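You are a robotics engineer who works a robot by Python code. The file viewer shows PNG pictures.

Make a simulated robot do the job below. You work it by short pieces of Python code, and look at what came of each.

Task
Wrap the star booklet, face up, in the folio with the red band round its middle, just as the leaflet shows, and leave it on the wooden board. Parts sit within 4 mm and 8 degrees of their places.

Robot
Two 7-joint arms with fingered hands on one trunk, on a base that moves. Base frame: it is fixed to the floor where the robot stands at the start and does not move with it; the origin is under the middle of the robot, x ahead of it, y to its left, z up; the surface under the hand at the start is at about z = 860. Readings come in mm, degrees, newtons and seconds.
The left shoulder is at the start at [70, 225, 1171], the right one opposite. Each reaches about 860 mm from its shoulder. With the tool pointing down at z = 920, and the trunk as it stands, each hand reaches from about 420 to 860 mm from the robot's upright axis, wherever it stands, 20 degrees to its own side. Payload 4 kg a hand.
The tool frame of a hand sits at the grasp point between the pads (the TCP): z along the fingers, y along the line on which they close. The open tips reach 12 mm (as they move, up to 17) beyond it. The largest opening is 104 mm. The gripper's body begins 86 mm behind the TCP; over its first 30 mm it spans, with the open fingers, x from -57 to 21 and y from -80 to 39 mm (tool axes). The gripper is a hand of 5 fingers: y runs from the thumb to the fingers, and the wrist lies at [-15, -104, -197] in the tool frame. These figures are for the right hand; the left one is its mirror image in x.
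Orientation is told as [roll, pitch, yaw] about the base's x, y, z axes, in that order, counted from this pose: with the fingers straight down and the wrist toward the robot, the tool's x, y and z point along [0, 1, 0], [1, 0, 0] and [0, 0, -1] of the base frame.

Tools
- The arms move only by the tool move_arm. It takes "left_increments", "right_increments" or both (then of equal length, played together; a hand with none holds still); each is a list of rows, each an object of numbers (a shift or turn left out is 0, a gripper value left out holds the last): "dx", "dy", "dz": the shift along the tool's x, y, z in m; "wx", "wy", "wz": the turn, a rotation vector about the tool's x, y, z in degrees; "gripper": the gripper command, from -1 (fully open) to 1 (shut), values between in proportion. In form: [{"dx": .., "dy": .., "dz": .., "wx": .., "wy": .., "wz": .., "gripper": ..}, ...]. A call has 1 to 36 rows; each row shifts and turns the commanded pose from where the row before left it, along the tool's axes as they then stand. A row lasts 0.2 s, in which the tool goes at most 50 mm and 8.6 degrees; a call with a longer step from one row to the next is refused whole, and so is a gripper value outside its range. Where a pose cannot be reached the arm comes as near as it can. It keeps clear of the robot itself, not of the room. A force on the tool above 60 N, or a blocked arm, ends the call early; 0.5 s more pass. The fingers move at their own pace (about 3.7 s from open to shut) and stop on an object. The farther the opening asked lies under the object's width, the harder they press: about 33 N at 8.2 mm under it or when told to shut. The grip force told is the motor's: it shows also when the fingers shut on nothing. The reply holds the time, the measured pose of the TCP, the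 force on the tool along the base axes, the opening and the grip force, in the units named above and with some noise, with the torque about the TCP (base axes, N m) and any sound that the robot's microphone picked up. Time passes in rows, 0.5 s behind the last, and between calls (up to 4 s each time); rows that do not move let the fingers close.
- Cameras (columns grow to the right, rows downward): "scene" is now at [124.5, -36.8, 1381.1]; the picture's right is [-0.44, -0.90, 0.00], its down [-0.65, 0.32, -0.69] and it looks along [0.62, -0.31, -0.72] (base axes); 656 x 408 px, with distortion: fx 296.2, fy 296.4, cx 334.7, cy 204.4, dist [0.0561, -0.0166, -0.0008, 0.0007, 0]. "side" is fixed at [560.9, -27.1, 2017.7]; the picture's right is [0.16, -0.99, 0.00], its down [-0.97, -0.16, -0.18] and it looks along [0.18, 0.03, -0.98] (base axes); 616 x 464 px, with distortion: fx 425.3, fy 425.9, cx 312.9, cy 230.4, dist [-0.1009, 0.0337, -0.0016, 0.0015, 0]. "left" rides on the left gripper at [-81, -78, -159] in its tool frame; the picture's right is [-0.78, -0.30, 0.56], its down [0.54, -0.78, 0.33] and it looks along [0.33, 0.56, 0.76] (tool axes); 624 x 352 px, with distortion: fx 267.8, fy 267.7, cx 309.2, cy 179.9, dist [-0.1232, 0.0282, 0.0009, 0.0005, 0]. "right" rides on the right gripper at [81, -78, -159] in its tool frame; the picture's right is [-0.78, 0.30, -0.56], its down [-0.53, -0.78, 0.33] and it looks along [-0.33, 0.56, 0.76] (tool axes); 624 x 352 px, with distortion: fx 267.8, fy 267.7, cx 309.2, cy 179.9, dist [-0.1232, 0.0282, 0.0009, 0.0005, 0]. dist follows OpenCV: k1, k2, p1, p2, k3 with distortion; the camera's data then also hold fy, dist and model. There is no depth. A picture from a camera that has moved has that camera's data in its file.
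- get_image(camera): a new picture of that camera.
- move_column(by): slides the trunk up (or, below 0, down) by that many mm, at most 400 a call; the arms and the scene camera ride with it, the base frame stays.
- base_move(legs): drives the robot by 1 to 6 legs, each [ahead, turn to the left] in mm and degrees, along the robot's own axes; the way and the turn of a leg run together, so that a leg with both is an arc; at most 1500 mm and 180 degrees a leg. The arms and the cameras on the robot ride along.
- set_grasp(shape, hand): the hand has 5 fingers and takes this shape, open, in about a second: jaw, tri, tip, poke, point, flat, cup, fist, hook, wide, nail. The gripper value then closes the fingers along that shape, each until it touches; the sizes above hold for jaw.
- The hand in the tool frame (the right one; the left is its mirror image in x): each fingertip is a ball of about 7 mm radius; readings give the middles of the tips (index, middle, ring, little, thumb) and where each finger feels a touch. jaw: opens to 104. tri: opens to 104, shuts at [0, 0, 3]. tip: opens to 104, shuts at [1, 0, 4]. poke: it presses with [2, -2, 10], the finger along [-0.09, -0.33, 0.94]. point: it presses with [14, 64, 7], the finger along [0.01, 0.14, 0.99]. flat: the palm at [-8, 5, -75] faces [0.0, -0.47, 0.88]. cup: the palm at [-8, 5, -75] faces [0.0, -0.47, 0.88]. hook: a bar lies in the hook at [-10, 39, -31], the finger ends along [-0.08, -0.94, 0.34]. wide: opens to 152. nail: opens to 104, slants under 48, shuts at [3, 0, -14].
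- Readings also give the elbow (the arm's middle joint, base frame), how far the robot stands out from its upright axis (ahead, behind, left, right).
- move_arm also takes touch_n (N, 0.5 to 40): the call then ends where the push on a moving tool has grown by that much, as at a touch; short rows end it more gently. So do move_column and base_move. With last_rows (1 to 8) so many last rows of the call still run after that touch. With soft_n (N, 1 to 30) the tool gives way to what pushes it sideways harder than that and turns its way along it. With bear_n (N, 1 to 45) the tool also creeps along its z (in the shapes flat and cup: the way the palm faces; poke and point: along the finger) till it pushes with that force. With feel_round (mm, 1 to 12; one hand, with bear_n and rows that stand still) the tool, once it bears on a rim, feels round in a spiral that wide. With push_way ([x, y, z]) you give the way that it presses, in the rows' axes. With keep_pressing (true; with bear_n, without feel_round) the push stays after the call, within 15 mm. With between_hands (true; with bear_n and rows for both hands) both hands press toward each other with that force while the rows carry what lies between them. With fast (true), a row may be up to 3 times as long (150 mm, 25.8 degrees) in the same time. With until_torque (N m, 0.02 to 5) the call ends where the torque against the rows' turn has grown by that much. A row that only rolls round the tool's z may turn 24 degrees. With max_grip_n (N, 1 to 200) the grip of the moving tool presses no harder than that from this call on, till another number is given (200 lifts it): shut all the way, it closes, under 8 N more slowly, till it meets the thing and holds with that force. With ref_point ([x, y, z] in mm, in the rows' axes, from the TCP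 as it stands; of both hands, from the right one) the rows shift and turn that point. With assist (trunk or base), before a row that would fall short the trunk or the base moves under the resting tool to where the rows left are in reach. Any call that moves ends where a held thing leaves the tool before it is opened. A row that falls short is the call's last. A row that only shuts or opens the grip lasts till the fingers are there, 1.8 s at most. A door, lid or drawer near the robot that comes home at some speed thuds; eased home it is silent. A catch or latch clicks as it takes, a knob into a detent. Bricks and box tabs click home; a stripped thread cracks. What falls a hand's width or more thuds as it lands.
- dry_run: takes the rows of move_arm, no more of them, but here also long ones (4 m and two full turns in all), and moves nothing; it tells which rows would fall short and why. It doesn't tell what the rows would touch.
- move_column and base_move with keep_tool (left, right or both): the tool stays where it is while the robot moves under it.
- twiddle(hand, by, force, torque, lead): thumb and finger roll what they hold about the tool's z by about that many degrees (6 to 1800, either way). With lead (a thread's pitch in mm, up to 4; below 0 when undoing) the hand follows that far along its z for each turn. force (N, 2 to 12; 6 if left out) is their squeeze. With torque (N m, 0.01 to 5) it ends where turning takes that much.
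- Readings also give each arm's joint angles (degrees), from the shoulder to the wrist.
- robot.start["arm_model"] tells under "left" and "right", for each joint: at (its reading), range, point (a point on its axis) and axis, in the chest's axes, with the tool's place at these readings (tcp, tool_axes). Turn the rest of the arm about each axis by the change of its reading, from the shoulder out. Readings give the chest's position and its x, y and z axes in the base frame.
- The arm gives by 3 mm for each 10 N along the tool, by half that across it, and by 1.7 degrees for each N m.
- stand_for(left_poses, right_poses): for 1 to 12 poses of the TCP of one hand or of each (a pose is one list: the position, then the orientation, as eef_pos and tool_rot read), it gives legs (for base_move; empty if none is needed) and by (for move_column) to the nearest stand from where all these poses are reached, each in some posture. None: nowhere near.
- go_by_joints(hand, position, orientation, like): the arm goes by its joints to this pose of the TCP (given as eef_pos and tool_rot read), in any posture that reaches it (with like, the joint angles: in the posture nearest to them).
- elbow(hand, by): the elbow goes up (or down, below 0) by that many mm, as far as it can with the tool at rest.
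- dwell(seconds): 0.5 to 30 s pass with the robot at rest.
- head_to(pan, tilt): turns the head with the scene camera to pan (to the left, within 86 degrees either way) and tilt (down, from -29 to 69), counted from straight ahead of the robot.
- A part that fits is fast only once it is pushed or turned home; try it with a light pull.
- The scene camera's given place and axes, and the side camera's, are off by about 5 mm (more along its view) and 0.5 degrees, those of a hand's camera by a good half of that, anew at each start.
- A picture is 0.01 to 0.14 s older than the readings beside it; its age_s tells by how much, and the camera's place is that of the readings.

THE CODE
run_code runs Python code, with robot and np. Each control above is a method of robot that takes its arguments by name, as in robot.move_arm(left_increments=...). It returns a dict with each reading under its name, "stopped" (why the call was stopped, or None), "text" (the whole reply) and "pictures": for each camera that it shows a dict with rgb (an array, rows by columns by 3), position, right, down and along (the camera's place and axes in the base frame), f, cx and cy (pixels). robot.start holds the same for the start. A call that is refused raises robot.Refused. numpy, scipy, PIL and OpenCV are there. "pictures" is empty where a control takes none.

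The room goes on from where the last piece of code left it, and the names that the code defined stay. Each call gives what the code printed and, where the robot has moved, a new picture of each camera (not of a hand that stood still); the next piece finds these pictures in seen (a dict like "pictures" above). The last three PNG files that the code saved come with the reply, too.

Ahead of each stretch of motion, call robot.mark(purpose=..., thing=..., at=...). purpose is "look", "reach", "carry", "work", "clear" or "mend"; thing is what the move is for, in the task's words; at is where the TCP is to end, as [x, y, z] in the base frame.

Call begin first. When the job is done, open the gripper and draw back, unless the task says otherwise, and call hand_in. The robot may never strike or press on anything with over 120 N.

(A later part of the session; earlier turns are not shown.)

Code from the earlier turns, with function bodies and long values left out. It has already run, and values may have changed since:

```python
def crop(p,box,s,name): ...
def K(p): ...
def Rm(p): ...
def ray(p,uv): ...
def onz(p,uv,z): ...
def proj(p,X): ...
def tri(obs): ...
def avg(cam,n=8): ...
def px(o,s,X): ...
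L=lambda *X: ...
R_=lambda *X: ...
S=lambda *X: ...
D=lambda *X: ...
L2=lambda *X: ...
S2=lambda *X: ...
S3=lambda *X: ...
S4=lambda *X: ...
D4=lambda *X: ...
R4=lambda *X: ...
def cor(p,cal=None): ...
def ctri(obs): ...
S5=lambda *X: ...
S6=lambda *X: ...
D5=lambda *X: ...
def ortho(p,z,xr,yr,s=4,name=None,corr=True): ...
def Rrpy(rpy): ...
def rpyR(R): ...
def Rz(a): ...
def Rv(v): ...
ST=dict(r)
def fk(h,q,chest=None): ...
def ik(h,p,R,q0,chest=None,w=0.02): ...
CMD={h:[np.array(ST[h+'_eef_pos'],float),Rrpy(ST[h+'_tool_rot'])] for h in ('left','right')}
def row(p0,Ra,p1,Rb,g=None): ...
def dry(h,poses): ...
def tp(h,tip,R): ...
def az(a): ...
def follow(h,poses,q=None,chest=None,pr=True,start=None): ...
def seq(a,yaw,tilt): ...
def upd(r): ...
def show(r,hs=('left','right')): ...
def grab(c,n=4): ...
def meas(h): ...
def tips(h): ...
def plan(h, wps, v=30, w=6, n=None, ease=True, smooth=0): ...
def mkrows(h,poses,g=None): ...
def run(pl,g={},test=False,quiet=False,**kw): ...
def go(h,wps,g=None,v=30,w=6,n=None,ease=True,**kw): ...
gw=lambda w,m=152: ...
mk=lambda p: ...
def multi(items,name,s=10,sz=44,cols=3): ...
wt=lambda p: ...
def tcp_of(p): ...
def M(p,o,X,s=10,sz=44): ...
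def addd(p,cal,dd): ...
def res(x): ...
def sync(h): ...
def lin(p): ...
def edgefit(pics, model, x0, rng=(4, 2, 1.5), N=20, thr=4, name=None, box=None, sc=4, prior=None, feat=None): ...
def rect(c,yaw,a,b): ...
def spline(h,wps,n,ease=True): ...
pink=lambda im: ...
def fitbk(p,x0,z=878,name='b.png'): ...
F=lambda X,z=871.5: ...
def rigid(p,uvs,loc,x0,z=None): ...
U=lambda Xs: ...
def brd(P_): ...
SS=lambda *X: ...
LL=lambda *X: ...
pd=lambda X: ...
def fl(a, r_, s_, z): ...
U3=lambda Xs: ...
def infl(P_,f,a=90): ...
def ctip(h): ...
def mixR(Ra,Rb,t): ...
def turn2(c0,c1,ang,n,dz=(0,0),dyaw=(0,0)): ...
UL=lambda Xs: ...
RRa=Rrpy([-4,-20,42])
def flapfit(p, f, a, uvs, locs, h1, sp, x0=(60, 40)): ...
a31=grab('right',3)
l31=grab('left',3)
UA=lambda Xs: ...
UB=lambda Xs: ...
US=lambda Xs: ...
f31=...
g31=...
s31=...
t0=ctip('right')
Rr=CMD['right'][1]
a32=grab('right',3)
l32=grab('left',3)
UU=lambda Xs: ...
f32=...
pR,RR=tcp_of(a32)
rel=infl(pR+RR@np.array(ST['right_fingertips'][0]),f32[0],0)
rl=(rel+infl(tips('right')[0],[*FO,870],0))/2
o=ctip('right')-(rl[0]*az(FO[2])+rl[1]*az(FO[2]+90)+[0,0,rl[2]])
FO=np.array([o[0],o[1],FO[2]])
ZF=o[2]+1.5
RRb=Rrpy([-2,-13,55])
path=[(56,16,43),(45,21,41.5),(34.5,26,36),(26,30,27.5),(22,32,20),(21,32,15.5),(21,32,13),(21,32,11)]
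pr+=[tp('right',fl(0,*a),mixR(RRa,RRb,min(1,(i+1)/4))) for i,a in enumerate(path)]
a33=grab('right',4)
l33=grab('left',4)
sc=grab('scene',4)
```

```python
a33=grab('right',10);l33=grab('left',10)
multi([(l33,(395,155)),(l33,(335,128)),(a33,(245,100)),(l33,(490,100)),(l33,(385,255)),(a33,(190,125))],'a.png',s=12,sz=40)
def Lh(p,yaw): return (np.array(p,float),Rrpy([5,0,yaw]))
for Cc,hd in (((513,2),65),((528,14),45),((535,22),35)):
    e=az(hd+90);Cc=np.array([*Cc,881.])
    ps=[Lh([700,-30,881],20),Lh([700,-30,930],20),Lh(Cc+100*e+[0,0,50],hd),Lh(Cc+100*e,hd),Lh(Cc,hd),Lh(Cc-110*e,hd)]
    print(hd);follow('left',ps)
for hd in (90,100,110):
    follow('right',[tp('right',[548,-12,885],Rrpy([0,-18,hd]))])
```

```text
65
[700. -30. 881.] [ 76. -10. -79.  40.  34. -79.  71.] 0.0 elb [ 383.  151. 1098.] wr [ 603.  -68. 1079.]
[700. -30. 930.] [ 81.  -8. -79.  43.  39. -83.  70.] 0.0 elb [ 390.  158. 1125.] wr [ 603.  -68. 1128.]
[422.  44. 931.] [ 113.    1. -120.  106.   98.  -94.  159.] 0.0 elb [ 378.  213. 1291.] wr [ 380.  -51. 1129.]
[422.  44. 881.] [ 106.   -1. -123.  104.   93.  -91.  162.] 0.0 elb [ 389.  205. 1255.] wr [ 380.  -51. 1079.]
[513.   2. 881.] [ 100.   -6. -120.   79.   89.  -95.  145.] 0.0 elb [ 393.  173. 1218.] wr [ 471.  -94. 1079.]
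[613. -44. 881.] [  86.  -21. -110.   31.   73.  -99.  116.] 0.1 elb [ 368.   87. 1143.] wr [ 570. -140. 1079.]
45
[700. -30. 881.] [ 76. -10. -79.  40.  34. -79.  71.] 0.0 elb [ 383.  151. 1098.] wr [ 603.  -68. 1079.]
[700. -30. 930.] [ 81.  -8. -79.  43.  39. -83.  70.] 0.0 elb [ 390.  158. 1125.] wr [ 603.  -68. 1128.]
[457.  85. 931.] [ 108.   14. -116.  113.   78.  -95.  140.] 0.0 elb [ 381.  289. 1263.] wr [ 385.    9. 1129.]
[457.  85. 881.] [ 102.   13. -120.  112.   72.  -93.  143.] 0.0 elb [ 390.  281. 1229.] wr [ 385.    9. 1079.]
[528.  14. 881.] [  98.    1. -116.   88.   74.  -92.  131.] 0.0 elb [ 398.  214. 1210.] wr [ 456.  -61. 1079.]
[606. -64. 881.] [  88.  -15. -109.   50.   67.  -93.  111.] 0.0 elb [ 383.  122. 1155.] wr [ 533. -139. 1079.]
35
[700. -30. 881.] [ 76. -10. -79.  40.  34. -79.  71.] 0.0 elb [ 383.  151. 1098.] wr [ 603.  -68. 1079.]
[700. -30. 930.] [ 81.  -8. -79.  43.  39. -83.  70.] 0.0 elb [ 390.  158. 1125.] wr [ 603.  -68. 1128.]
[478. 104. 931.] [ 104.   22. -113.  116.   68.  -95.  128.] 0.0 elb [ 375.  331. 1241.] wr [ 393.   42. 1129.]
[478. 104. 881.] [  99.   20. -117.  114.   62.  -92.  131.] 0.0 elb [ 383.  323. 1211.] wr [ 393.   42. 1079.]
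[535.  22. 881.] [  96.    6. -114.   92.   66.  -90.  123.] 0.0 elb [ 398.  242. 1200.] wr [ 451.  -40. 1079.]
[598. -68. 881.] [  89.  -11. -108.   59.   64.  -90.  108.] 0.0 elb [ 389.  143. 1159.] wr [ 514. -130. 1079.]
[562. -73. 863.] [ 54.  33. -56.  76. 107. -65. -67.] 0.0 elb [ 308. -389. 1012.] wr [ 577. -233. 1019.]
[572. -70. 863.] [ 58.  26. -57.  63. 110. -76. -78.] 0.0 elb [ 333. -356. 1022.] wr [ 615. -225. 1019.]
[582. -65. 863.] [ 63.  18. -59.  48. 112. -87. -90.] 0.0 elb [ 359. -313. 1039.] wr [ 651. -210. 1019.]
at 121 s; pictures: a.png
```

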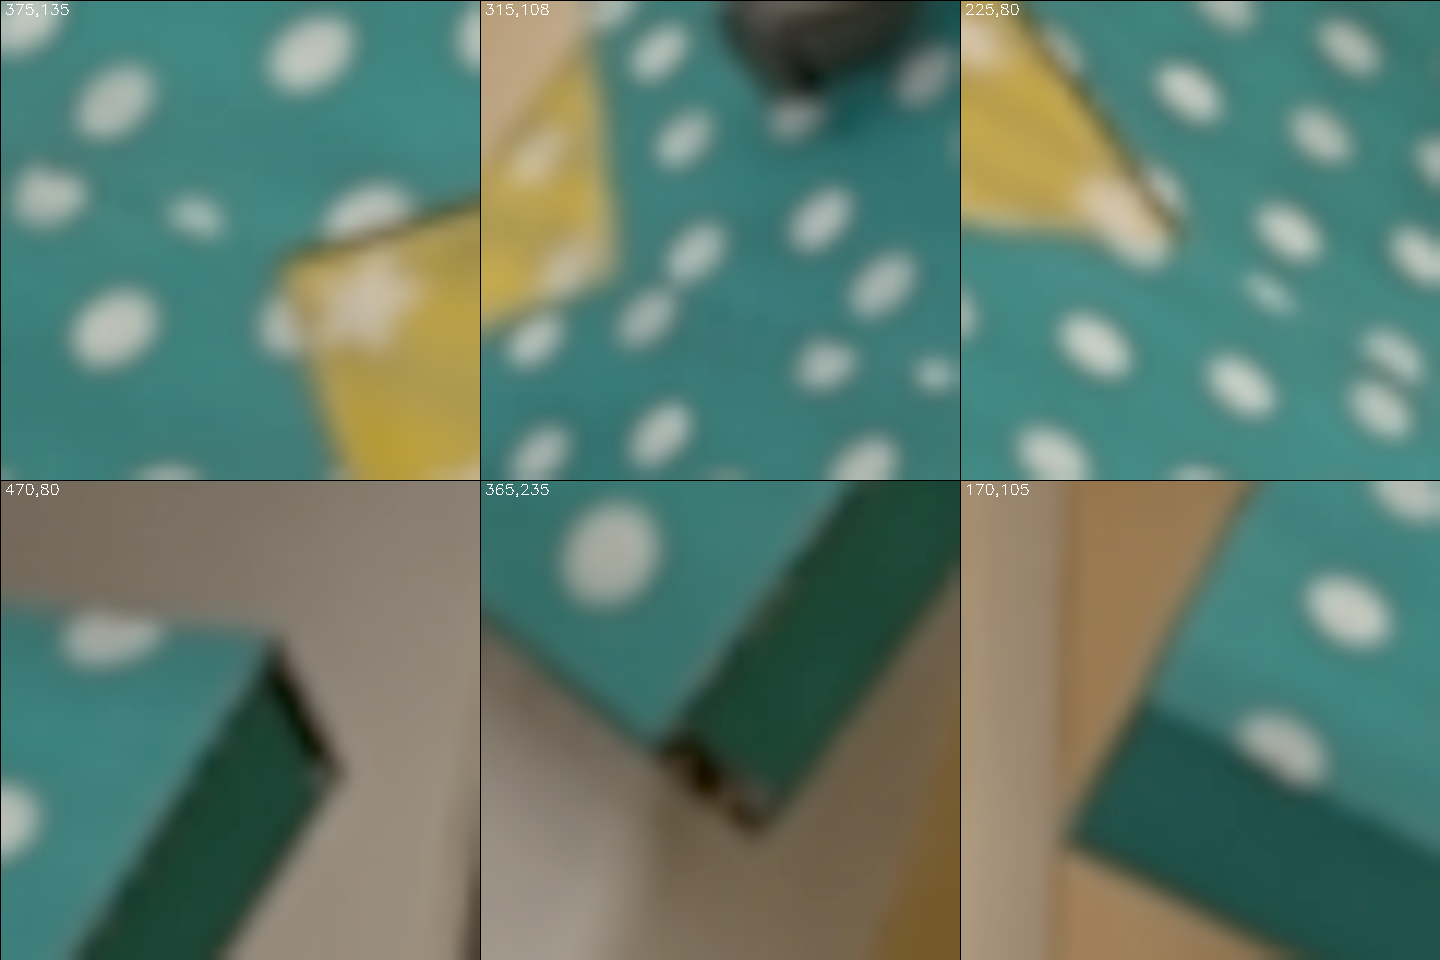

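```python
def chain(ps):
    o=[]
    for a,b in zip(ps,ps[1:]):
        a,b=np.array(a,float),np.array(b,float);n=int(np.linalg.norm((b-a)[:3])/10)+1
        o+=[a+(b-a)*t for t in np.linspace(0,1,n+1)]
    return o
def handm(shape):
    o=[]
    M_=[(11,29,-80,14),(-10,30,-82,13),(-29,27,-84,13),(-45,20,-88,13)]
    for m,x in zip(M_,(2,-10,-22,-32)): o+=chain([m,((m[0]+x)/2,-8,-104,20),(x,-42,-122,23)])
    o+=chain([(-15,-45,-122,30),(-15,-71,-153,38),(-15,-104,-197,45)])+chain([(10,-85,-172,9),(86,-86,-172,9)])+[np.array((86,-86,-170,31.))]
    if shape=='point':
        o+=chain([(14,64,-1,7.5),(14,62,-15,10),(14,52,-38,11),M_[0]])+chain([(18,31,-27,8),(24,12,-30,12),(26,-14,-56,14),(20,-32,-80,18),(8,-45,-105,20)])
        for m,a,b in zip(M_[1:],[(-10,28,-36,11),(-27,24,-41,11),(-44,18,-52,11)],[(-10,2,-40,10),(-25,-2,-45,10),(-38,-3,-52,10)]):o+=chain([m,a,b])
    else:
        w=shape
        for m,x,z in zip(M_,(6,-11,-28,-43),(0,0,-4,-24)):o+=chain([m,(x,w-6,-42+z*.5,11),(x,w,z,7.5)])
        o+=chain([(0,-w,-2,8),(0,-w-2,-22,12),(0,-w+5,-58,16),(3,-55,-82,20),(5,-50,-105,20)])
    return np.array(o)
def world(h,shape,pose,fore=None):
    m=handm(shape).copy()
    if h=='left':m[:,0]*=-1
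    m[:,:3]=m[:,:3]@pose[1].T+pose[0]
    if fore is not None:
        w=pose[0]+pose[1]@[15 if h=='left' else -15,-104,-197];m=np.vstack([m,chain([(*w,42),(*fore,55)])])
    return m
def clr(a,b):
    d=np.linalg.norm(a[:,None,:3]-b[None,:,:3],axis=2)-a[:,None,3]-b[None,:,3];i,j=np.unravel_index(d.argmin(),d.shape);return round(d.min()),a[i,:3].round().tolist()
LEAF=np.array([[*(np.array([601,120,863.])+s_*np.array([174,386,0])+t*np.array([135,-62,262])),3] for s_ in np.linspace(0,.6,20) for t in np.linspace(0,1,25)])
Cc=np.array([524,16,881.]);a_=az(-45)
EL=(370,230,1120);ER=(320,-380,1020)
phases={'pick700,-25':('w',Lh([700,-25,880],20)),'pick715,-8':('w',Lh([715,-8,880],20)),
'entry15':('w',(Cc-83*a_,Rrpy([15,0,45]))),'half':('w',(Cc-45*a_,Rrpy([0,0,45]))),'end':('w',(Cc+8*a_,Rrpy([0,0,45]))),
'tip':('point',tp('left',[755,-50,905],Rrpy([0,-8,-8]))),'drag':('point',tp('left',[746,-87,891],Rrpy([0,-8,-8])))}
for k,(sh,ps) in phases.items():
    Lw=world('left',70 if sh=='w' else sh,ps,EL)
    print(k,'leaf',clr(Lw,LEAF))
    for hd,ti in((55,13),(70,18),(85,18),(100,18)):
        print('   ',hd,[clr(Lw,world('right','point',tp('right',Cc+s_*a_+[0,0,4],Rrpy([0,-ti,hd])),ER)) for s_ in ((30,75) if k=='end' else (30,))])
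```

```text
pick700,-25 leaf (65, [688.0, 4.0, 983.0])
    55 [(59, [637.0, -52.0, 920.0])]
    70 [(40, [635.0, -52.0, 911.0])]
    85 [(18, [635.0, -52.0, 911.0])]
    100 [(-1, [637.0, -52.0, 920.0])]
pick715,-8 leaf (52, [697.0, 17.0, 987.0])
    55 [(79, [638.0, -36.0, 1048.0])]
    70 [(61, [650.0, -35.0, 911.0])]
    85 [(39, [650.0, -35.0, 911.0])]
    100 [(19, [652.0, -35.0, 920.0])]
entry15 leaf (73, [519.0, 120.0, 879.0])
    55 [(4, [494.0, -76.0, 1023.0])]
    70 [(21, [494.0, -76.0, 1023.0])]
    85 [(35, [494.0, -76.0, 1023.0])]
    100 [(50, [494.0, -76.0, 1023.0])]
half leaf (53, [546.0, 93.0, 881.0])
    55 [(29, [492.0, -74.0, 1051.0])]
    70 [(48, [492.0, -74.0, 1051.0])]
    85 [(59, [492.0, -74.0, 1051.0])]
    100 [(72, [492.0, -74.0, 1051.0])]
end leaf (51, [571.0, 68.0, 881.0])
    55 [(-2, [480.0, -39.0, 912.0]), (26, [530.0, -111.0, 1051.0])]
    70 [(15, [493.0, -31.0, 963.0]), (45, [530.0, -111.0, 1051.0])]
    85 [(27, [493.0, -31.0, 963.0]), (55, [530.0, -111.0, 1051.0])]
    100 [(37, [493.0, -31.0, 963.0]), (68, [530.0, -111.0, 1051.0])]
tip leaf (49, [668.0, 14.0, 999.0])
    55 [(42, [574.0, -97.0, 1051.0])]
    70 [(43, [574.0, -97.0, 1051.0])]
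    85 [(34, [648.0, -41.0, 969.0])]
    100 [(12, [648.0, -41.0, 969.0])]
drag leaf (89, [659.0, -23.0, 985.0])
    55 [(25, [565.0, -134.0, 1037.0])]
    70 [(16, [565.0, -134.0, 1037.0])]
    85 [(1, [565.0, -134.0, 1037.0])]
    100 [(-14, [632.0, -71.0, 967.0])]
at 121 s; pictures: none, as the robot has not moved
```

```python
m=(ctip('left')+ctip('right'))/2
pl=turn2(m[:2],m[:2]+[5,5],-29,10,dz=(-.4,-1.5),dyaw=(0,17))
robot.mark(purpose="work",thing="folio",at=[float(a) for a in pl['right'][-1][0]])
if run(pl,test=True): r=run(pl)
print(tips('right')[0],tips('left')[0],ctip('left'),ctip('right'))
a34=grab('right',4);l34=grab('left',4);sc=grab('scene',4)
crop(a34,(120,0,420,260),4,'c.png');crop(l34,(240,50,540,330),4,'a.png');crop(sc,(260,175,410,295),8,'b.png')
```

```text
every row is in reach
stopped: None t 123.3
left_eef_pos: [547.7, 66.4, 870.5]
left_tool_rot: [1.6, -13.8, -53.6]
left_ft_force: [-2.4, 2.2, 5.3]
left_ft_torque: [-0.27, -0.17, -0.14]
left_grip_width: 96.1
left_grip_force: 0.0
left_fingertips: [[-13.1, 63.1, -0.2], [9.3, -6.9, -57.4], [24.7, -10.6, -63.0], [37.0, -9.0, -66.8], [-17.7, 30.5, -27.5]]
left_touch: [[-12.6, 61.9, 4.0], -, -, -, -]
left_joint angles: [67.6, 45.5, -85.2, 104.6, 61.2, -33.0, 11.9]
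right_eef_pos: [527.4, -79.2, 870.6]
right_tool_rot: [-2.0, -13.4, 71.8]
right_ft_force: [1.0, -2.7, 6.2]
right_ft_torque: [0.37, -0.01, -0.1]
right_grip_width: 0.1
right_grip_force: 0.0
right_fingertips: [[13.9, 62.0, -0.2], [-10.3, -6.9, -56.2], [-22.8, -9.8, -63.4], [-37.4, -10.3, -66.8], [18.3, 30.1, -27.6]]
right_touch: [[13.0, 61.1, 5.3], -, -, -, -]
right_joint angles: [56.7, 45.8, -68.7, 100.3, 89.2, -43.8, -31.6]
left joints allow a turn about the tool's z of: [10.0, -160.0]
right joints allow a turn about the tool's z of: [170.0, -160.0]
chest position: [-1.1, -0.2, 1171.9]
left cmd [549.84  65.67 867.5 ] [  1.6 -13.6 -53.4]
right cmd [527.07 -77.09 870.02] [ -2. -13.  72.]
[533.06 -17.5  884.69] [573.54   9.27 885.39] [575.86   6.92 884.01] [533.04 -12.92 885.77]
at 123 s; pictures: scene, right, left, side, c.png, a.png, b.png
```

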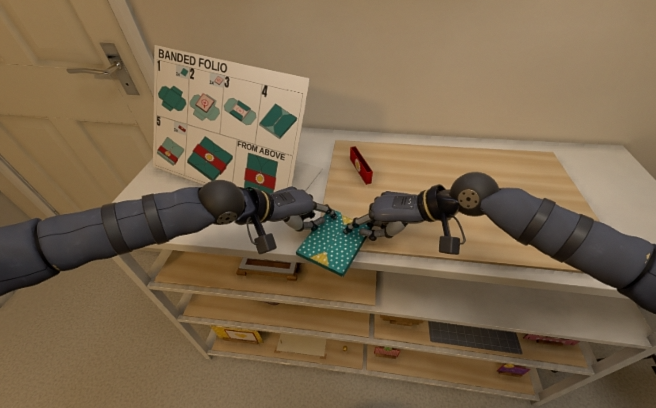

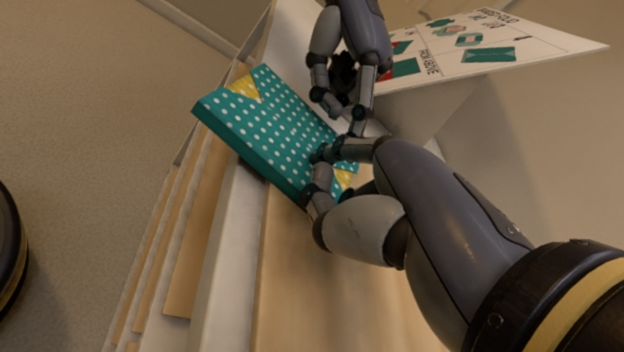

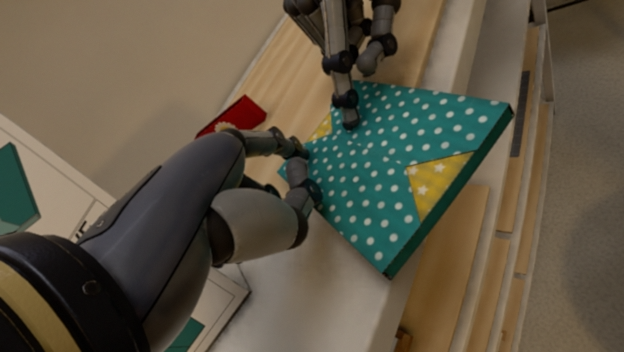

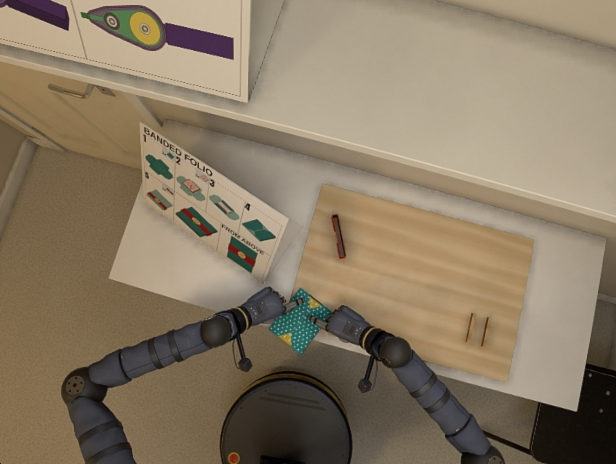

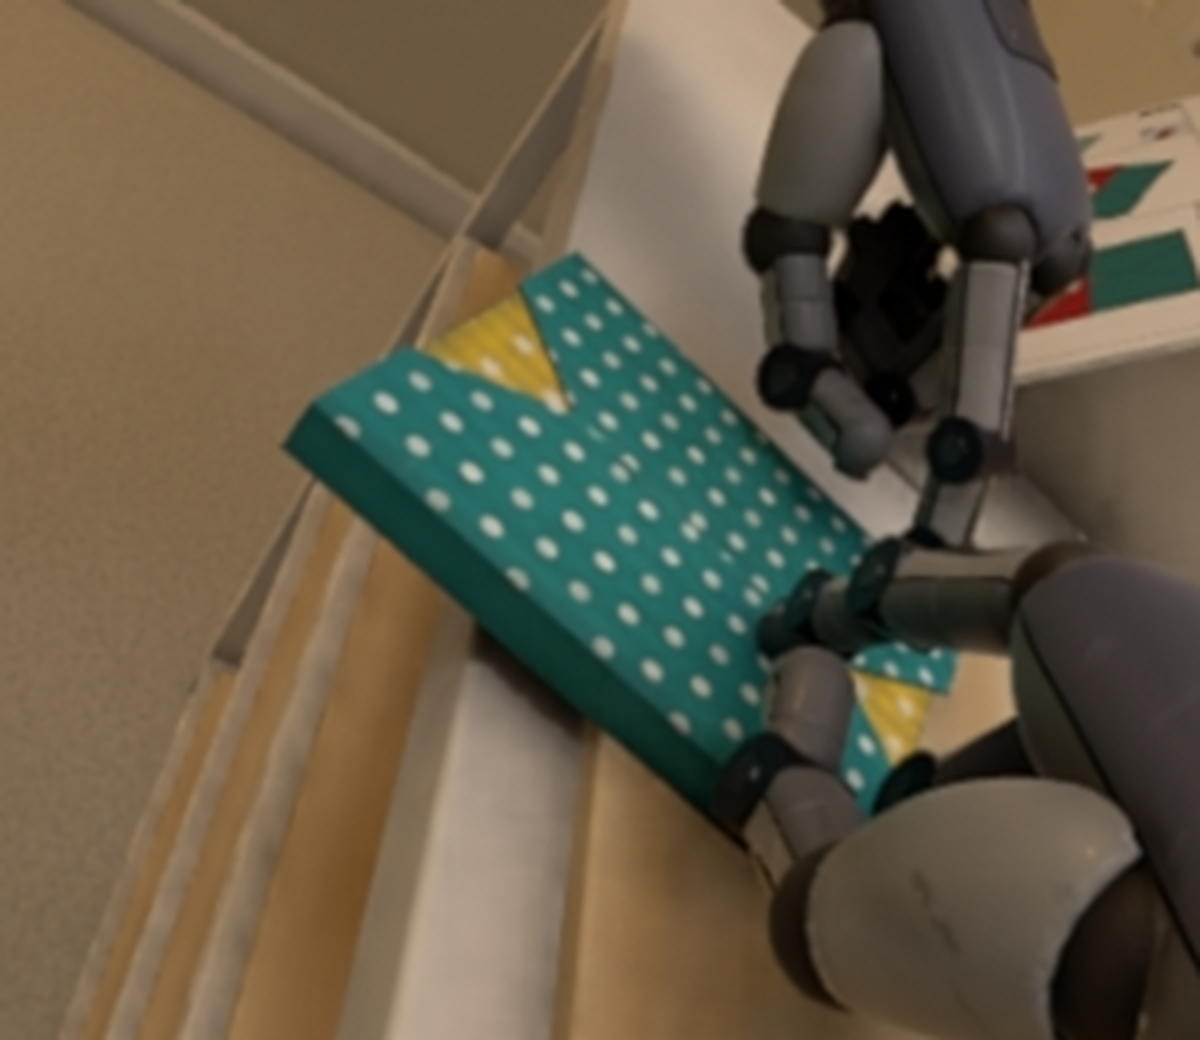

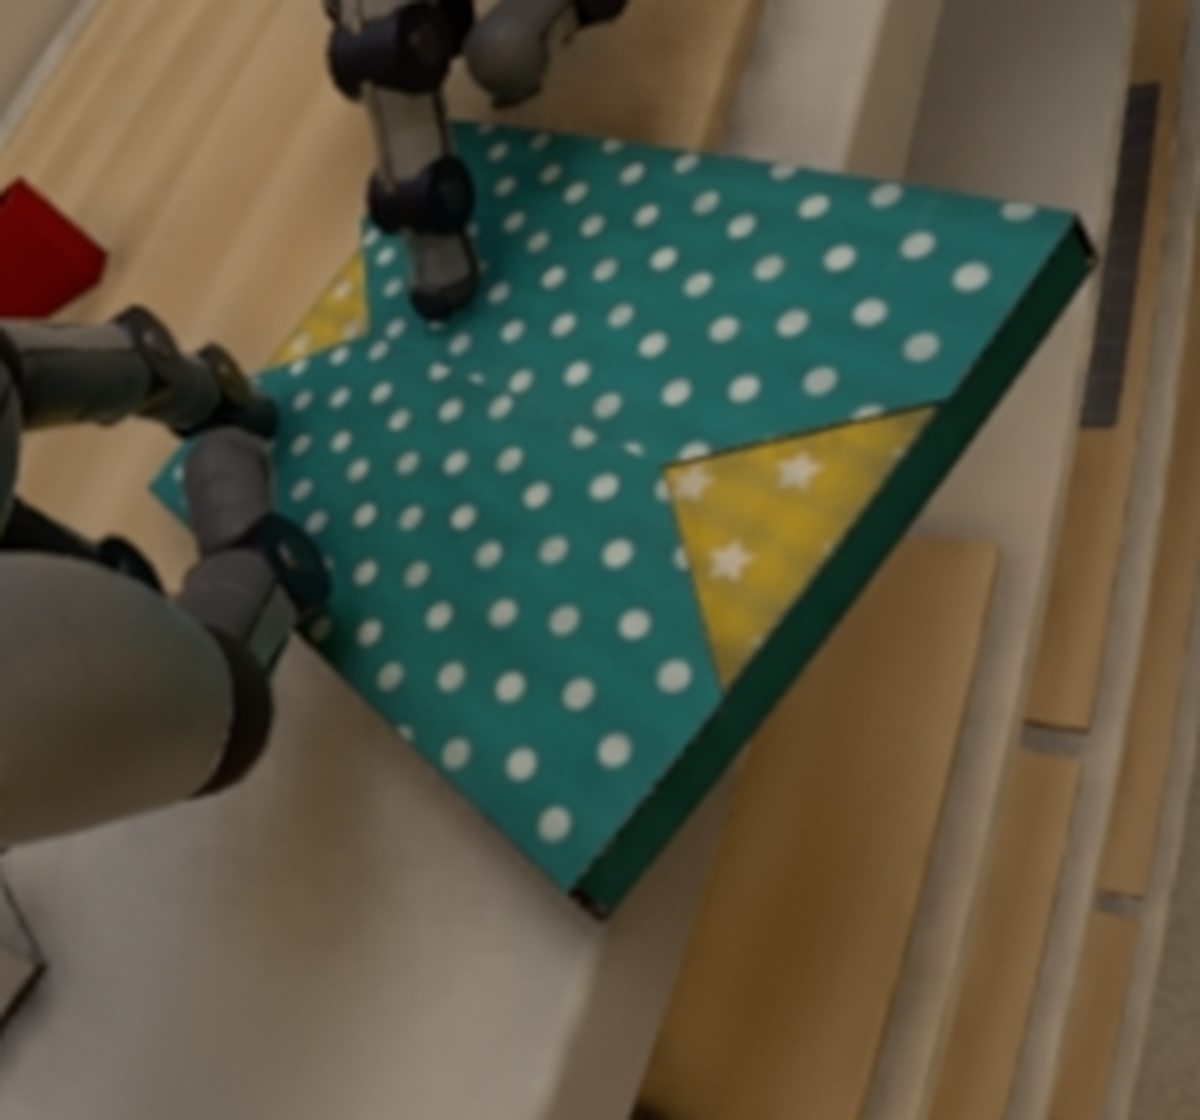

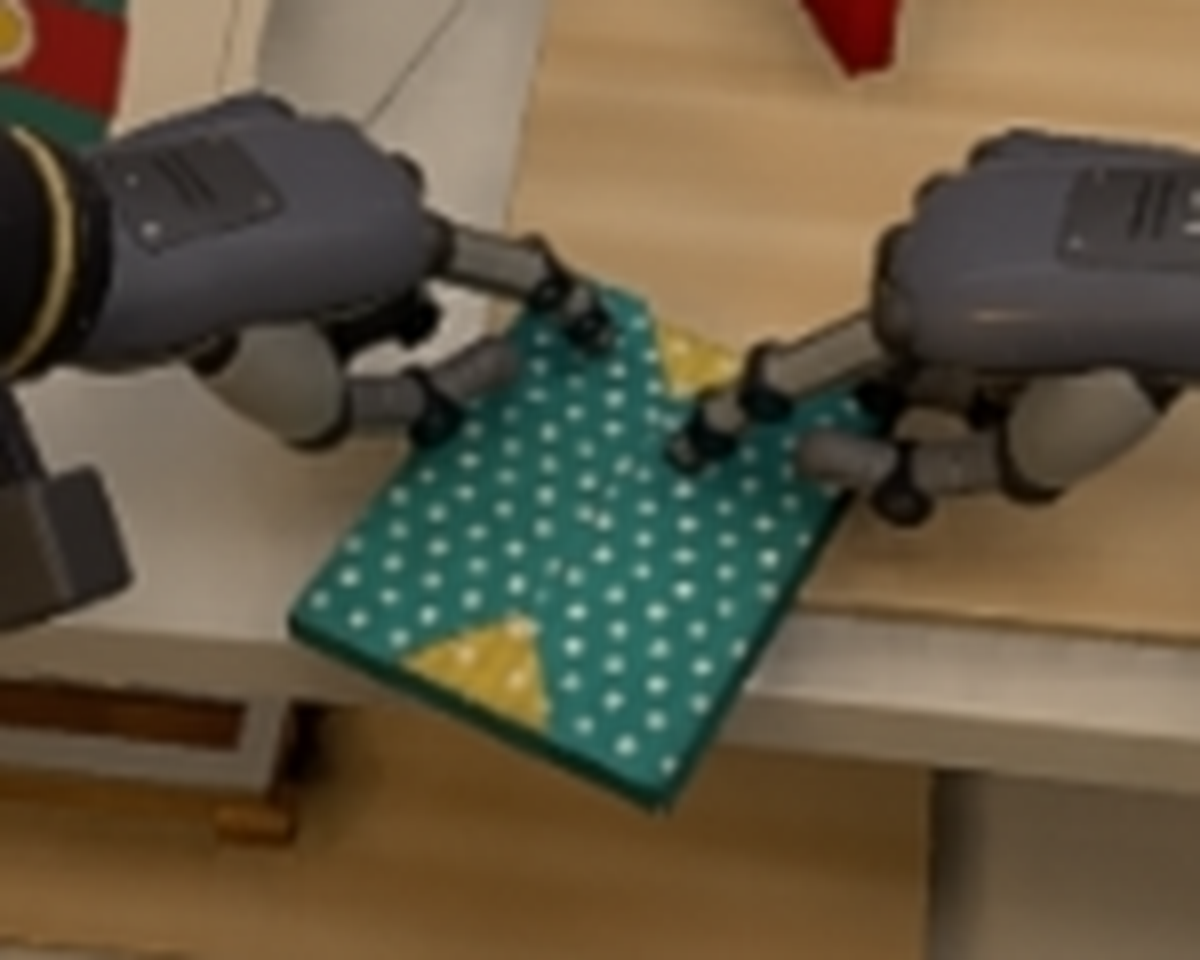

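```python
UA=lambda Xs:[px((120,0),4,X) for X in Xs];UB=lambda Xs:[px((240,50),4,X) for X in Xs]
f34=rigid(a34,UA([(281,447),(311,402),(579,251),(520,285),(408,346),(572,411),(950,696)]),[(55,-70,-.8),(53.5,-70,11),(-53.5,-70,11),(-23.5,-70,10.3),(23.5,-70,10.3),(0,-40,9.7),(-23.5,70,10.3)],[520,0,-120,872]);print(f34,tcp_of(a34)[0]-ST['right_eef_pos'])
g34=rigid(l34,UB([(1100,260),(1076,211),(567,893),(601,923),(146,487),(664,465),(371,331),(948,397),(724,694)]),[(55,-70,-.8),(53.5,-70,11),(-53.5,-70,11),(-55,-70,-.8),(-53.5,70,11),(0,-40,9.7),(0,40,9.7),(23.5,-70,10.3),(-23.5,-70,10.3)],[520,0,-120,872]);print(g34,tcp_of(l34)[0]-ST['left_eef_pos'])
pR,RR=tcp_of(a34);print('R tip',infl(pR+RR@np.array(ST['right_fingertips'][0]),f34[0],0))
print('R tip seen by left',infl(onz(cor(l34),px((240,50),4,(445,283)),g34[0][3]+16),g34[0],0),' by right',infl(onz(cor(a34),px((120,0),4,(786,632)),f34[0][3]+16),f34[0],0))
pL,RL=tcp_of(l34);print('L tip',infl(pL+RL@np.array(ST['left_fingertips'][0]),g34[0],0))
print(brd([*f34[0][:2],0]),infl([506,48,870],f34[0],0))
Cc=np.array([*f34[0][:2],881.]);hd=f34[0][2]+180;a_=az(hd-90)
ps=[Lh([600,20,980],0),Lh([715,-8,880],20),Lh([715,-8,930],20),(Cc-110*a_+[0,0,50],Rrpy([15,0,hd])),(Cc-83*a_,Rrpy([15,0,hd])),(Cc-75*a_,Rrpy([0,0,hd])),(Cc+8*a_,Rrpy([0,0,hd])),Lh([590,-50,890],35)]
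print(dry('left',ps)['text']);follow('left',ps)
phases={'pick715,-8':('w',Lh([715,-8,880],20)),'entry15':('w',ps[4]),'half':('w',(Cc-45*a_,Rrpy([0,0,hd]))),'end':('w',ps[6]),
'tip':('point',tp('left',[760,-48,905],Rrpy([-10,-10,-12]))),'drag':('point',tp('left',[765,-72,891],Rrpy([-10,-10,-15])))}
for k,(sh,ps_) in phases.items():
    Lw=world('left',70 if sh=='w' else sh,ps_,EL)
    print(k,'leaf',clr(Lw,LEAF))
    for h_,ti in((72,18),(82,18),(92,18)):
        print('   ',h_,[clr(Lw,world('right','point',tp('right',Cc+s_*a_+[0,0,4],Rrpy([0,-ti,h_])),ER)) for s_ in ((30,75) if k=='end' else (30,))])
```

```text
(array([ 520.42,    4.06, -118.21,  870.9 ]), np.float64(0.94)) [ 1.85 -0.48  1.12]
(array([ 518.98,    7.95, -118.05,  871.13]), np.float64(0.94)) [ 3.26  0.5  -0.7 ]
R tip [12.58 23.13 14.83]
R tip seen by left [12.68 21.02 16.  ]  by right [14.5  21.99 16.  ]
L tip [-28.83  50.2   13.53]
[ 18.9 -42.2] [-31.9  -33.47  -0.9 ]
every row is in reach
left fingertips at the last pose, as now bent (base frame): [[649.0, -24.0, 888.0], [582.0, -51.0, 946.0], [571.0, -40.0, 954.0], [564.0, -30.0, 959.0], [627.0, -49.0, 914.0]]
[600.  20. 980.] [ 85.  18. -82.  92.  48. -89.  70.] 0.0 elb [ 388.  307. 1144.] wr [ 496.   18. 1178.]
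[715.  -8. 880.] [ 80.  -8. -88.  37.  45. -74.  71.] 0.0 elb [ 388.  160. 1115.] wr [ 618.  -46. 1078.]
[715.  -8. 930.] [ 84.  -6. -87.  41.  47. -79.  70.] 0.0 elb [ 393.  168. 1141.] wr [ 618.  -46. 1128.]
[423.  56. 931.] [ 112.    0. -122.  101.  103.  -96.  146.] 0.0 elb [ 378.  210. 1288.] wr [ 406.  -53. 1125.]
[447.  43. 881.] [ 105.   -3. -124.   92.   97.  -95.  144.] 0.0 elb [ 390.  192. 1244.] wr [ 430.  -66. 1075.]
[454.  40. 881.] [ 104.    2. -121.  103.   85.  -92.  160.] 0.0 elb [ 392.  219. 1242.] wr [ 392.  -45. 1078.]
[527.   0. 881.] [  98.   -4. -118.   81.   82.  -94.  146.] 0.0 elb [ 395.  187. 1211.] wr [ 465.  -85. 1078.]
[590. -50. 890.] [  94.   -8. -112.   66.   69.  -88.  111.] 0.0 elb [ 393.  161. 1185.] wr [ 506. -112. 1088.]
pick715,-8 leaf (52, [697.0, 17.0, 987.0])
    72 [(60, [650.0, -35.0, 911.0])]
    82 [(45, [650.0, -35.0, 911.0])]
    92 [(31, [652.0, -35.0, 920.0])]
entry15 leaf (107, [487.0, 100.0, 888.0])
    72 [(14, [519.0, -93.0, 1023.0])]
    82 [(18, [519.0, -93.0, 1023.0])]
    92 [(26, [519.0, -93.0, 1023.0])]
half leaf (81, [519.0, 84.0, 881.0])
    72 [(42, [516.0, -91.0, 1051.0])]
    82 [(46, [516.0, -91.0, 1051.0])]
    92 [(51, [516.0, -91.0, 1051.0])]
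end leaf (61, [566.0, 59.0, 881.0])
    72 [(0, [493.0, -63.0, 903.0]), (41, [563.0, -116.0, 1051.0])]
    82 [(11, [504.0, -50.0, 963.0]), (43, [563.0, -116.0, 1051.0])]
    92 [(19, [504.0, -50.0, 963.0]), (48, [563.0, -116.0, 1051.0])]
tip leaf (23, [661.0, 42.0, 992.0])
    72 [(63, [576.0, -51.0, 1054.0])]
    82 [(61, [576.0, -51.0, 1054.0])]
    92 [(46, [655.0, -18.0, 965.0])]
drag leaf (39, [626.0, 22.0, 1009.0])
    72 [(46, [581.0, -66.0, 1040.0])]
    82 [(43, [581.0, -66.0, 1040.0])]
    92 [(36, [662.0, -36.0, 951.0])]
at 123 s; pictures: scene, side
```

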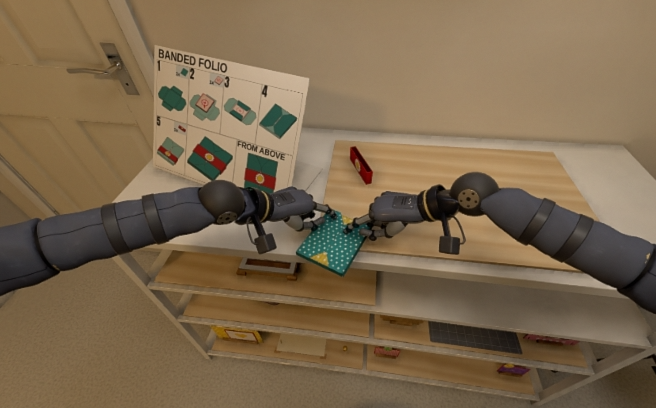

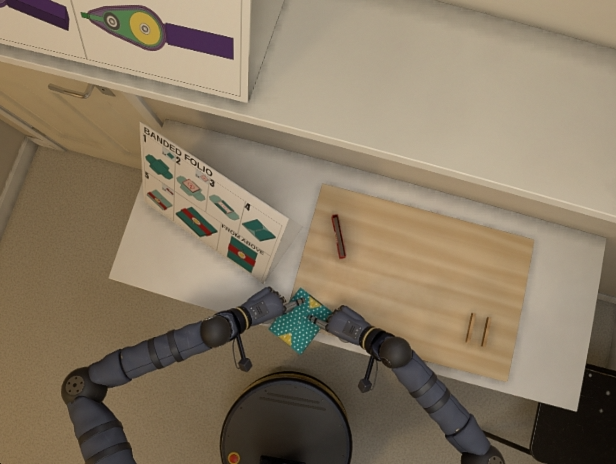

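```python
YP=-118.2;er=az(YP);es=az(YP+90)
RH=Rrpy([-2,-16,88]);t0=ctip('right');Rr=CMD['right'][1]
d=-12*er+8*es
robot.mark(purpose="work",thing="folio's two big flaps",at=[float(a) for a in tp('right',t0+d,RH)[0]])
pr=[tp('right',t0+d*t+[0,0,z],mixR(Rr,RH,t)) for t,z in((0,2.5),(.08,4.5),(.35,5),(.65,5),(.92,5),(1,4))]
if run({'right':pr},test=True): r=run({'right':pr})
a35=grab('right',4);l35=grab('left',4)
crop(a35,(120,0,420,260),4,'c.png');crop(l35,(290,70,440,200),8,'a.png')
```

```text
every row is in reach
stopped: None t 125.0
right_eef_pos: [558.0, -70.7, 868.2]
right_tool_rot: [-2.2, -15.8, 88.4]
right_ft_force: [-0.4, -0.6, 1.8]
right_ft_torque: [0.1, 0.02, 0.07]
right_grip_width: 0.1
right_grip_force: 0.0
right_fingertips: [[14.5, 63.6, -0.1], [-10.3, -6.9, -56.2], [-22.8, -9.8, -63.4], [-37.4, -10.3, -66.8], [18.3, 30.1, -27.6]]
right_touch: [[14.4, 62.0, 5.1], -, -, -, -]
right_joint angles: [57.6, 36.3, -63.7, 81.5, 107.6, -58.3, -62.5]
right joints allow a turn about the tool's z of: [210.0, -120.0]
chest position: [-0.5, 0.3, 1171.9]
right cmd [557.74 -68.54 870.75] [ -2. -16.  88.]
at 125 s; pictures: scene, right, left, side, c.png, a.png
```

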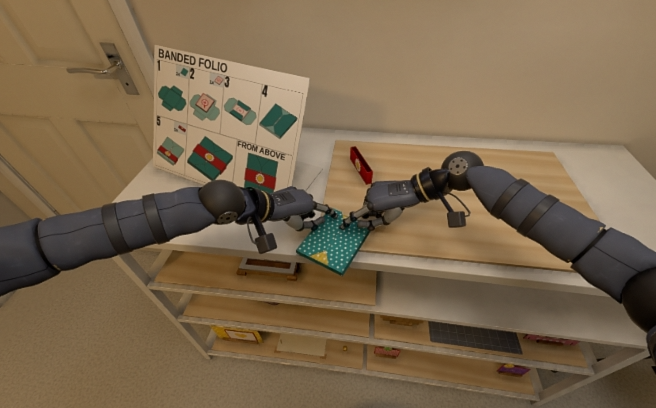

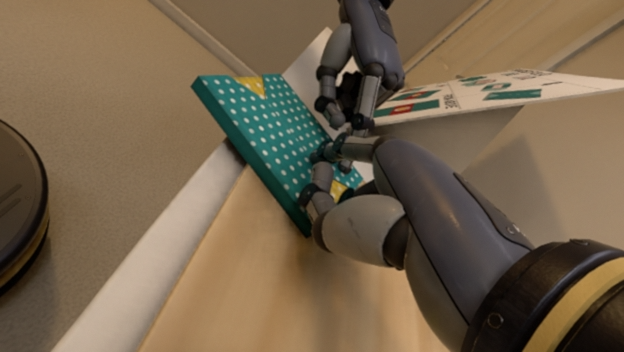

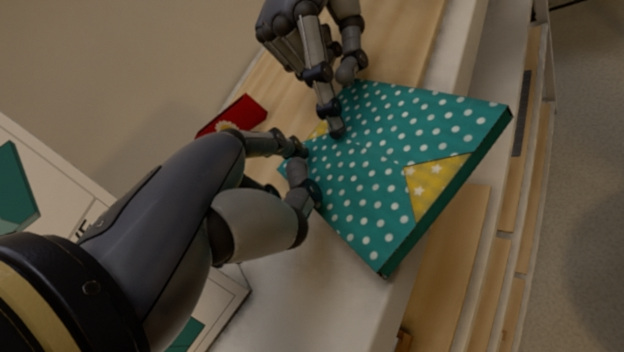

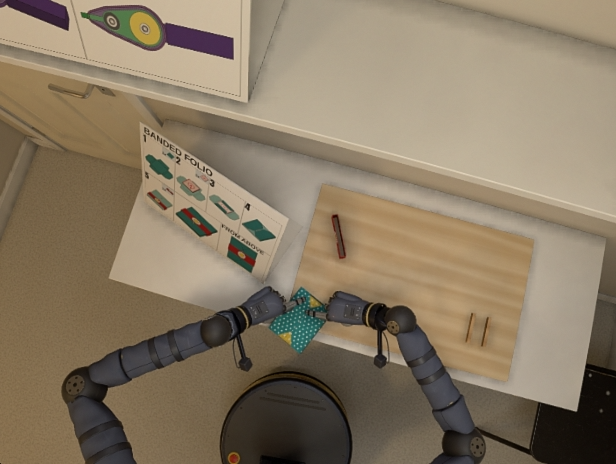

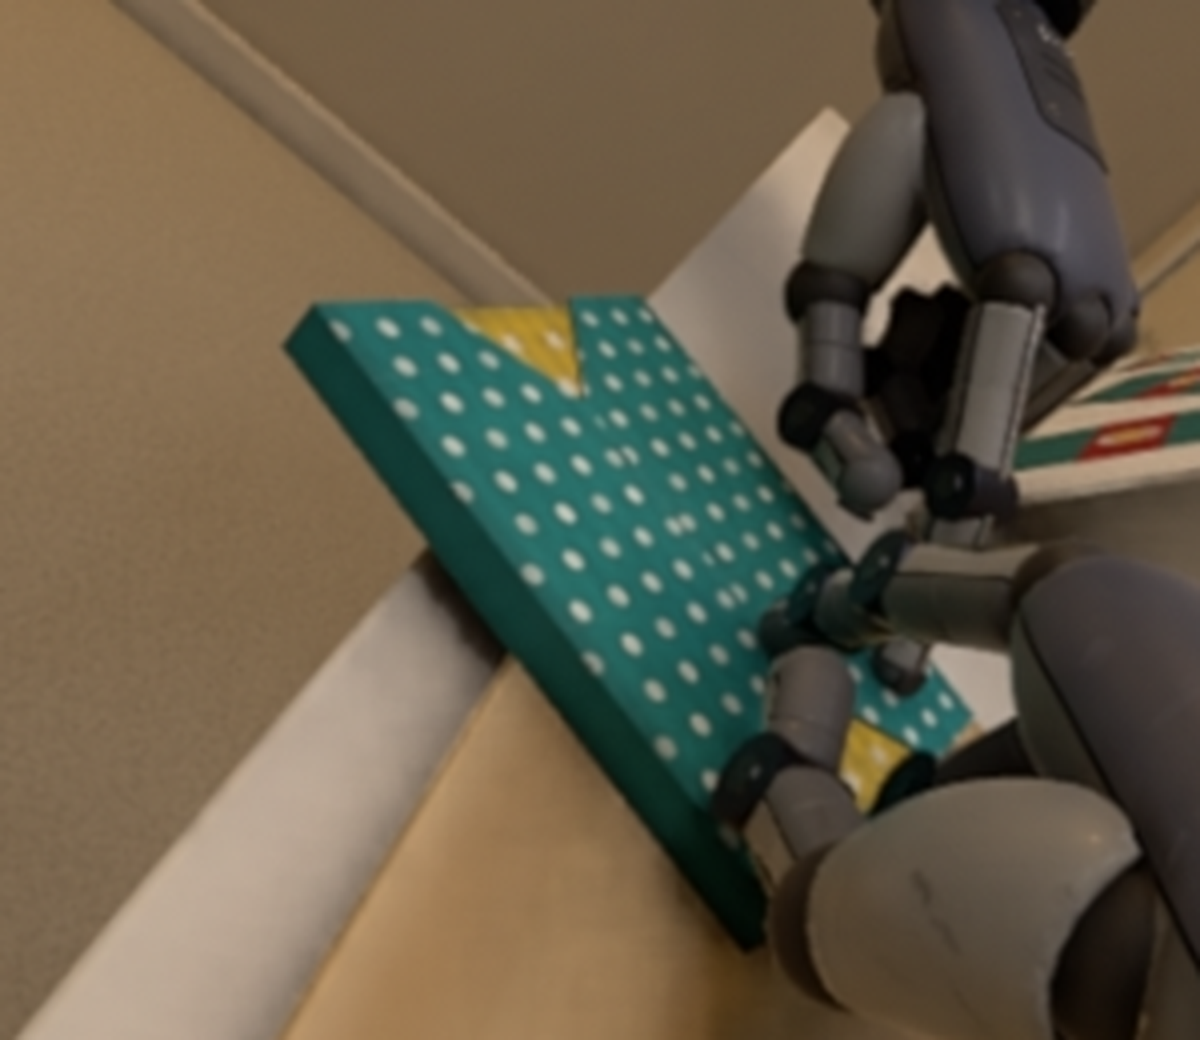

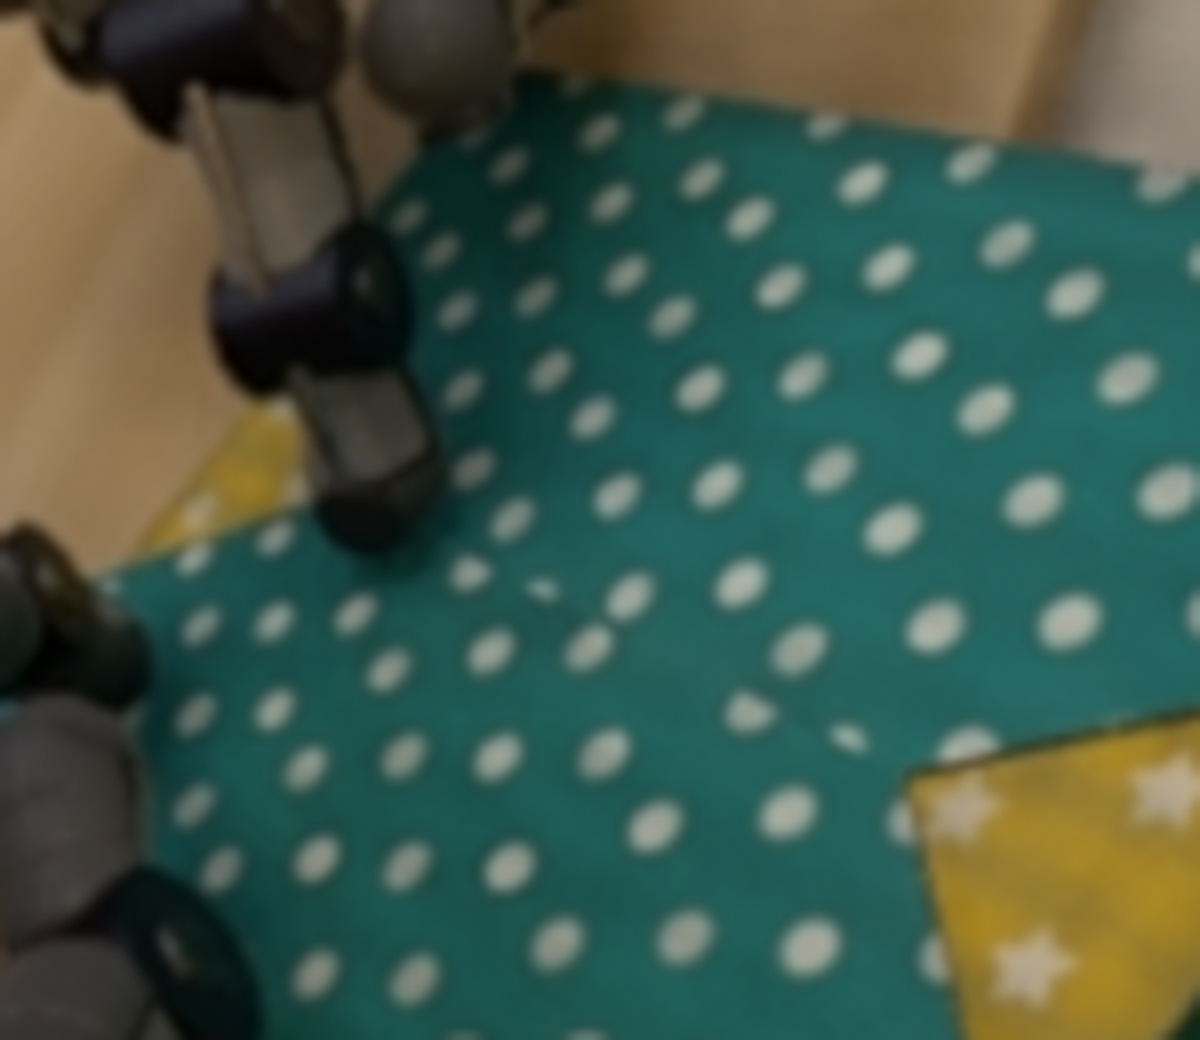

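```python
f35=rigid(a35,UA([(281,346),(314,303),(646,295),(570,297),(432,301),(584,400),(975,718),(749,955)]),[(55,-70,-.8),(53.5,-70,11),(-53.5,-70,11),(-23.5,-70,10.3),(23.5,-70,10.3),(0,-40,9.7),(-53.5,70,11),(55,70,-.8)],[520,0,-120,872]);print(f35)
UC=lambda Xs:[px((290,70),8,X) for X in Xs]
multi([(l35,(508,110)),(l35,(382,272)),(l35,(280,172)),(l35,(337,128)),(a35,(318,157))],'b.png',s=12,sz=36)
g35=rigid(l35,UC([(906,771)])+[np.array(a) for a in[(508,103.3),(377.3,273),(276,170.5),(469.7,152.5),(416.5,224.5)]],[(0,-40,9.7),(53.5,-70,11),(-53.5,-70,11),(-53.5,70,11),(23.5,-70,10.3),(-23.5,-70,10.3)],[520,0,-120,872]);print(g35)
def locray(p,uv,f):
    o,d=ray(cor(p),uv);return infl(o,f,0),infl(o+d,f,0)-infl(o,f,0)
def meet(rs):
    A=np.zeros((3,3));b=np.zeros(3)
    for o,d in rs:M_=np.eye(3)-np.outer(d,d);A+=M_;b+=M_@o
    X=np.linalg.solve(A,b);return X,[round(float(np.linalg.norm(np.cross(X-o,d))),2) for o,d in rs]
print('ball',meet([locray(l35,UC([(378,470)])[0],g35[0]),locray(a35,UA([(786,630)])[0],f35[0])]))
print('seam by left',[infl(onz(cor(l35),u,g35[0][3]+9.7),g35[0],0) for u in UC([(541,586),(848,735),(906,771)])])
print('seam by right',[infl(onz(cor(a35),u,f35[0][3]+9.7),f35[0],0) for u in UA([(707,558),(599,421),(584,400)])])
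print(meet([locray(l35,UC([(541,588)])[0],g35[0]),locray(a35,UA([(707,558)])[0],f35[0])]))
pR,RR=tcp_of(a35);print('R tip',infl(pR+RR@np.array(ST['right_fingertips'][0]),f35[0],0))
```

```text
(array([ 523.07,    3.92, -119.  ,  871.48]), np.float64(1.27))
(array([ 521.38,    8.72, -118.49,  869.87]), np.float64(3.63))
ball (array([ 3.3 , 26.69, 16.29]), [0.39, 0.39])
seam by left [array([1.6 , 5.59, 9.7 ]), array([  1.19, -33.25,   9.7 ]), array([  0.62, -39.72,   9.7 ])]
seam by right [array([0.18, 3.46, 9.7 ]), array([  0.35, -34.72,   9.7 ]), array([ -0.15, -40.65,   9.7 ])]
(array([ 1.24,  3.89, 10.62]), [0.3, 0.3])
R tip [ 0.25 26.04 15.03]
at 125 s; pictures: b.png
```

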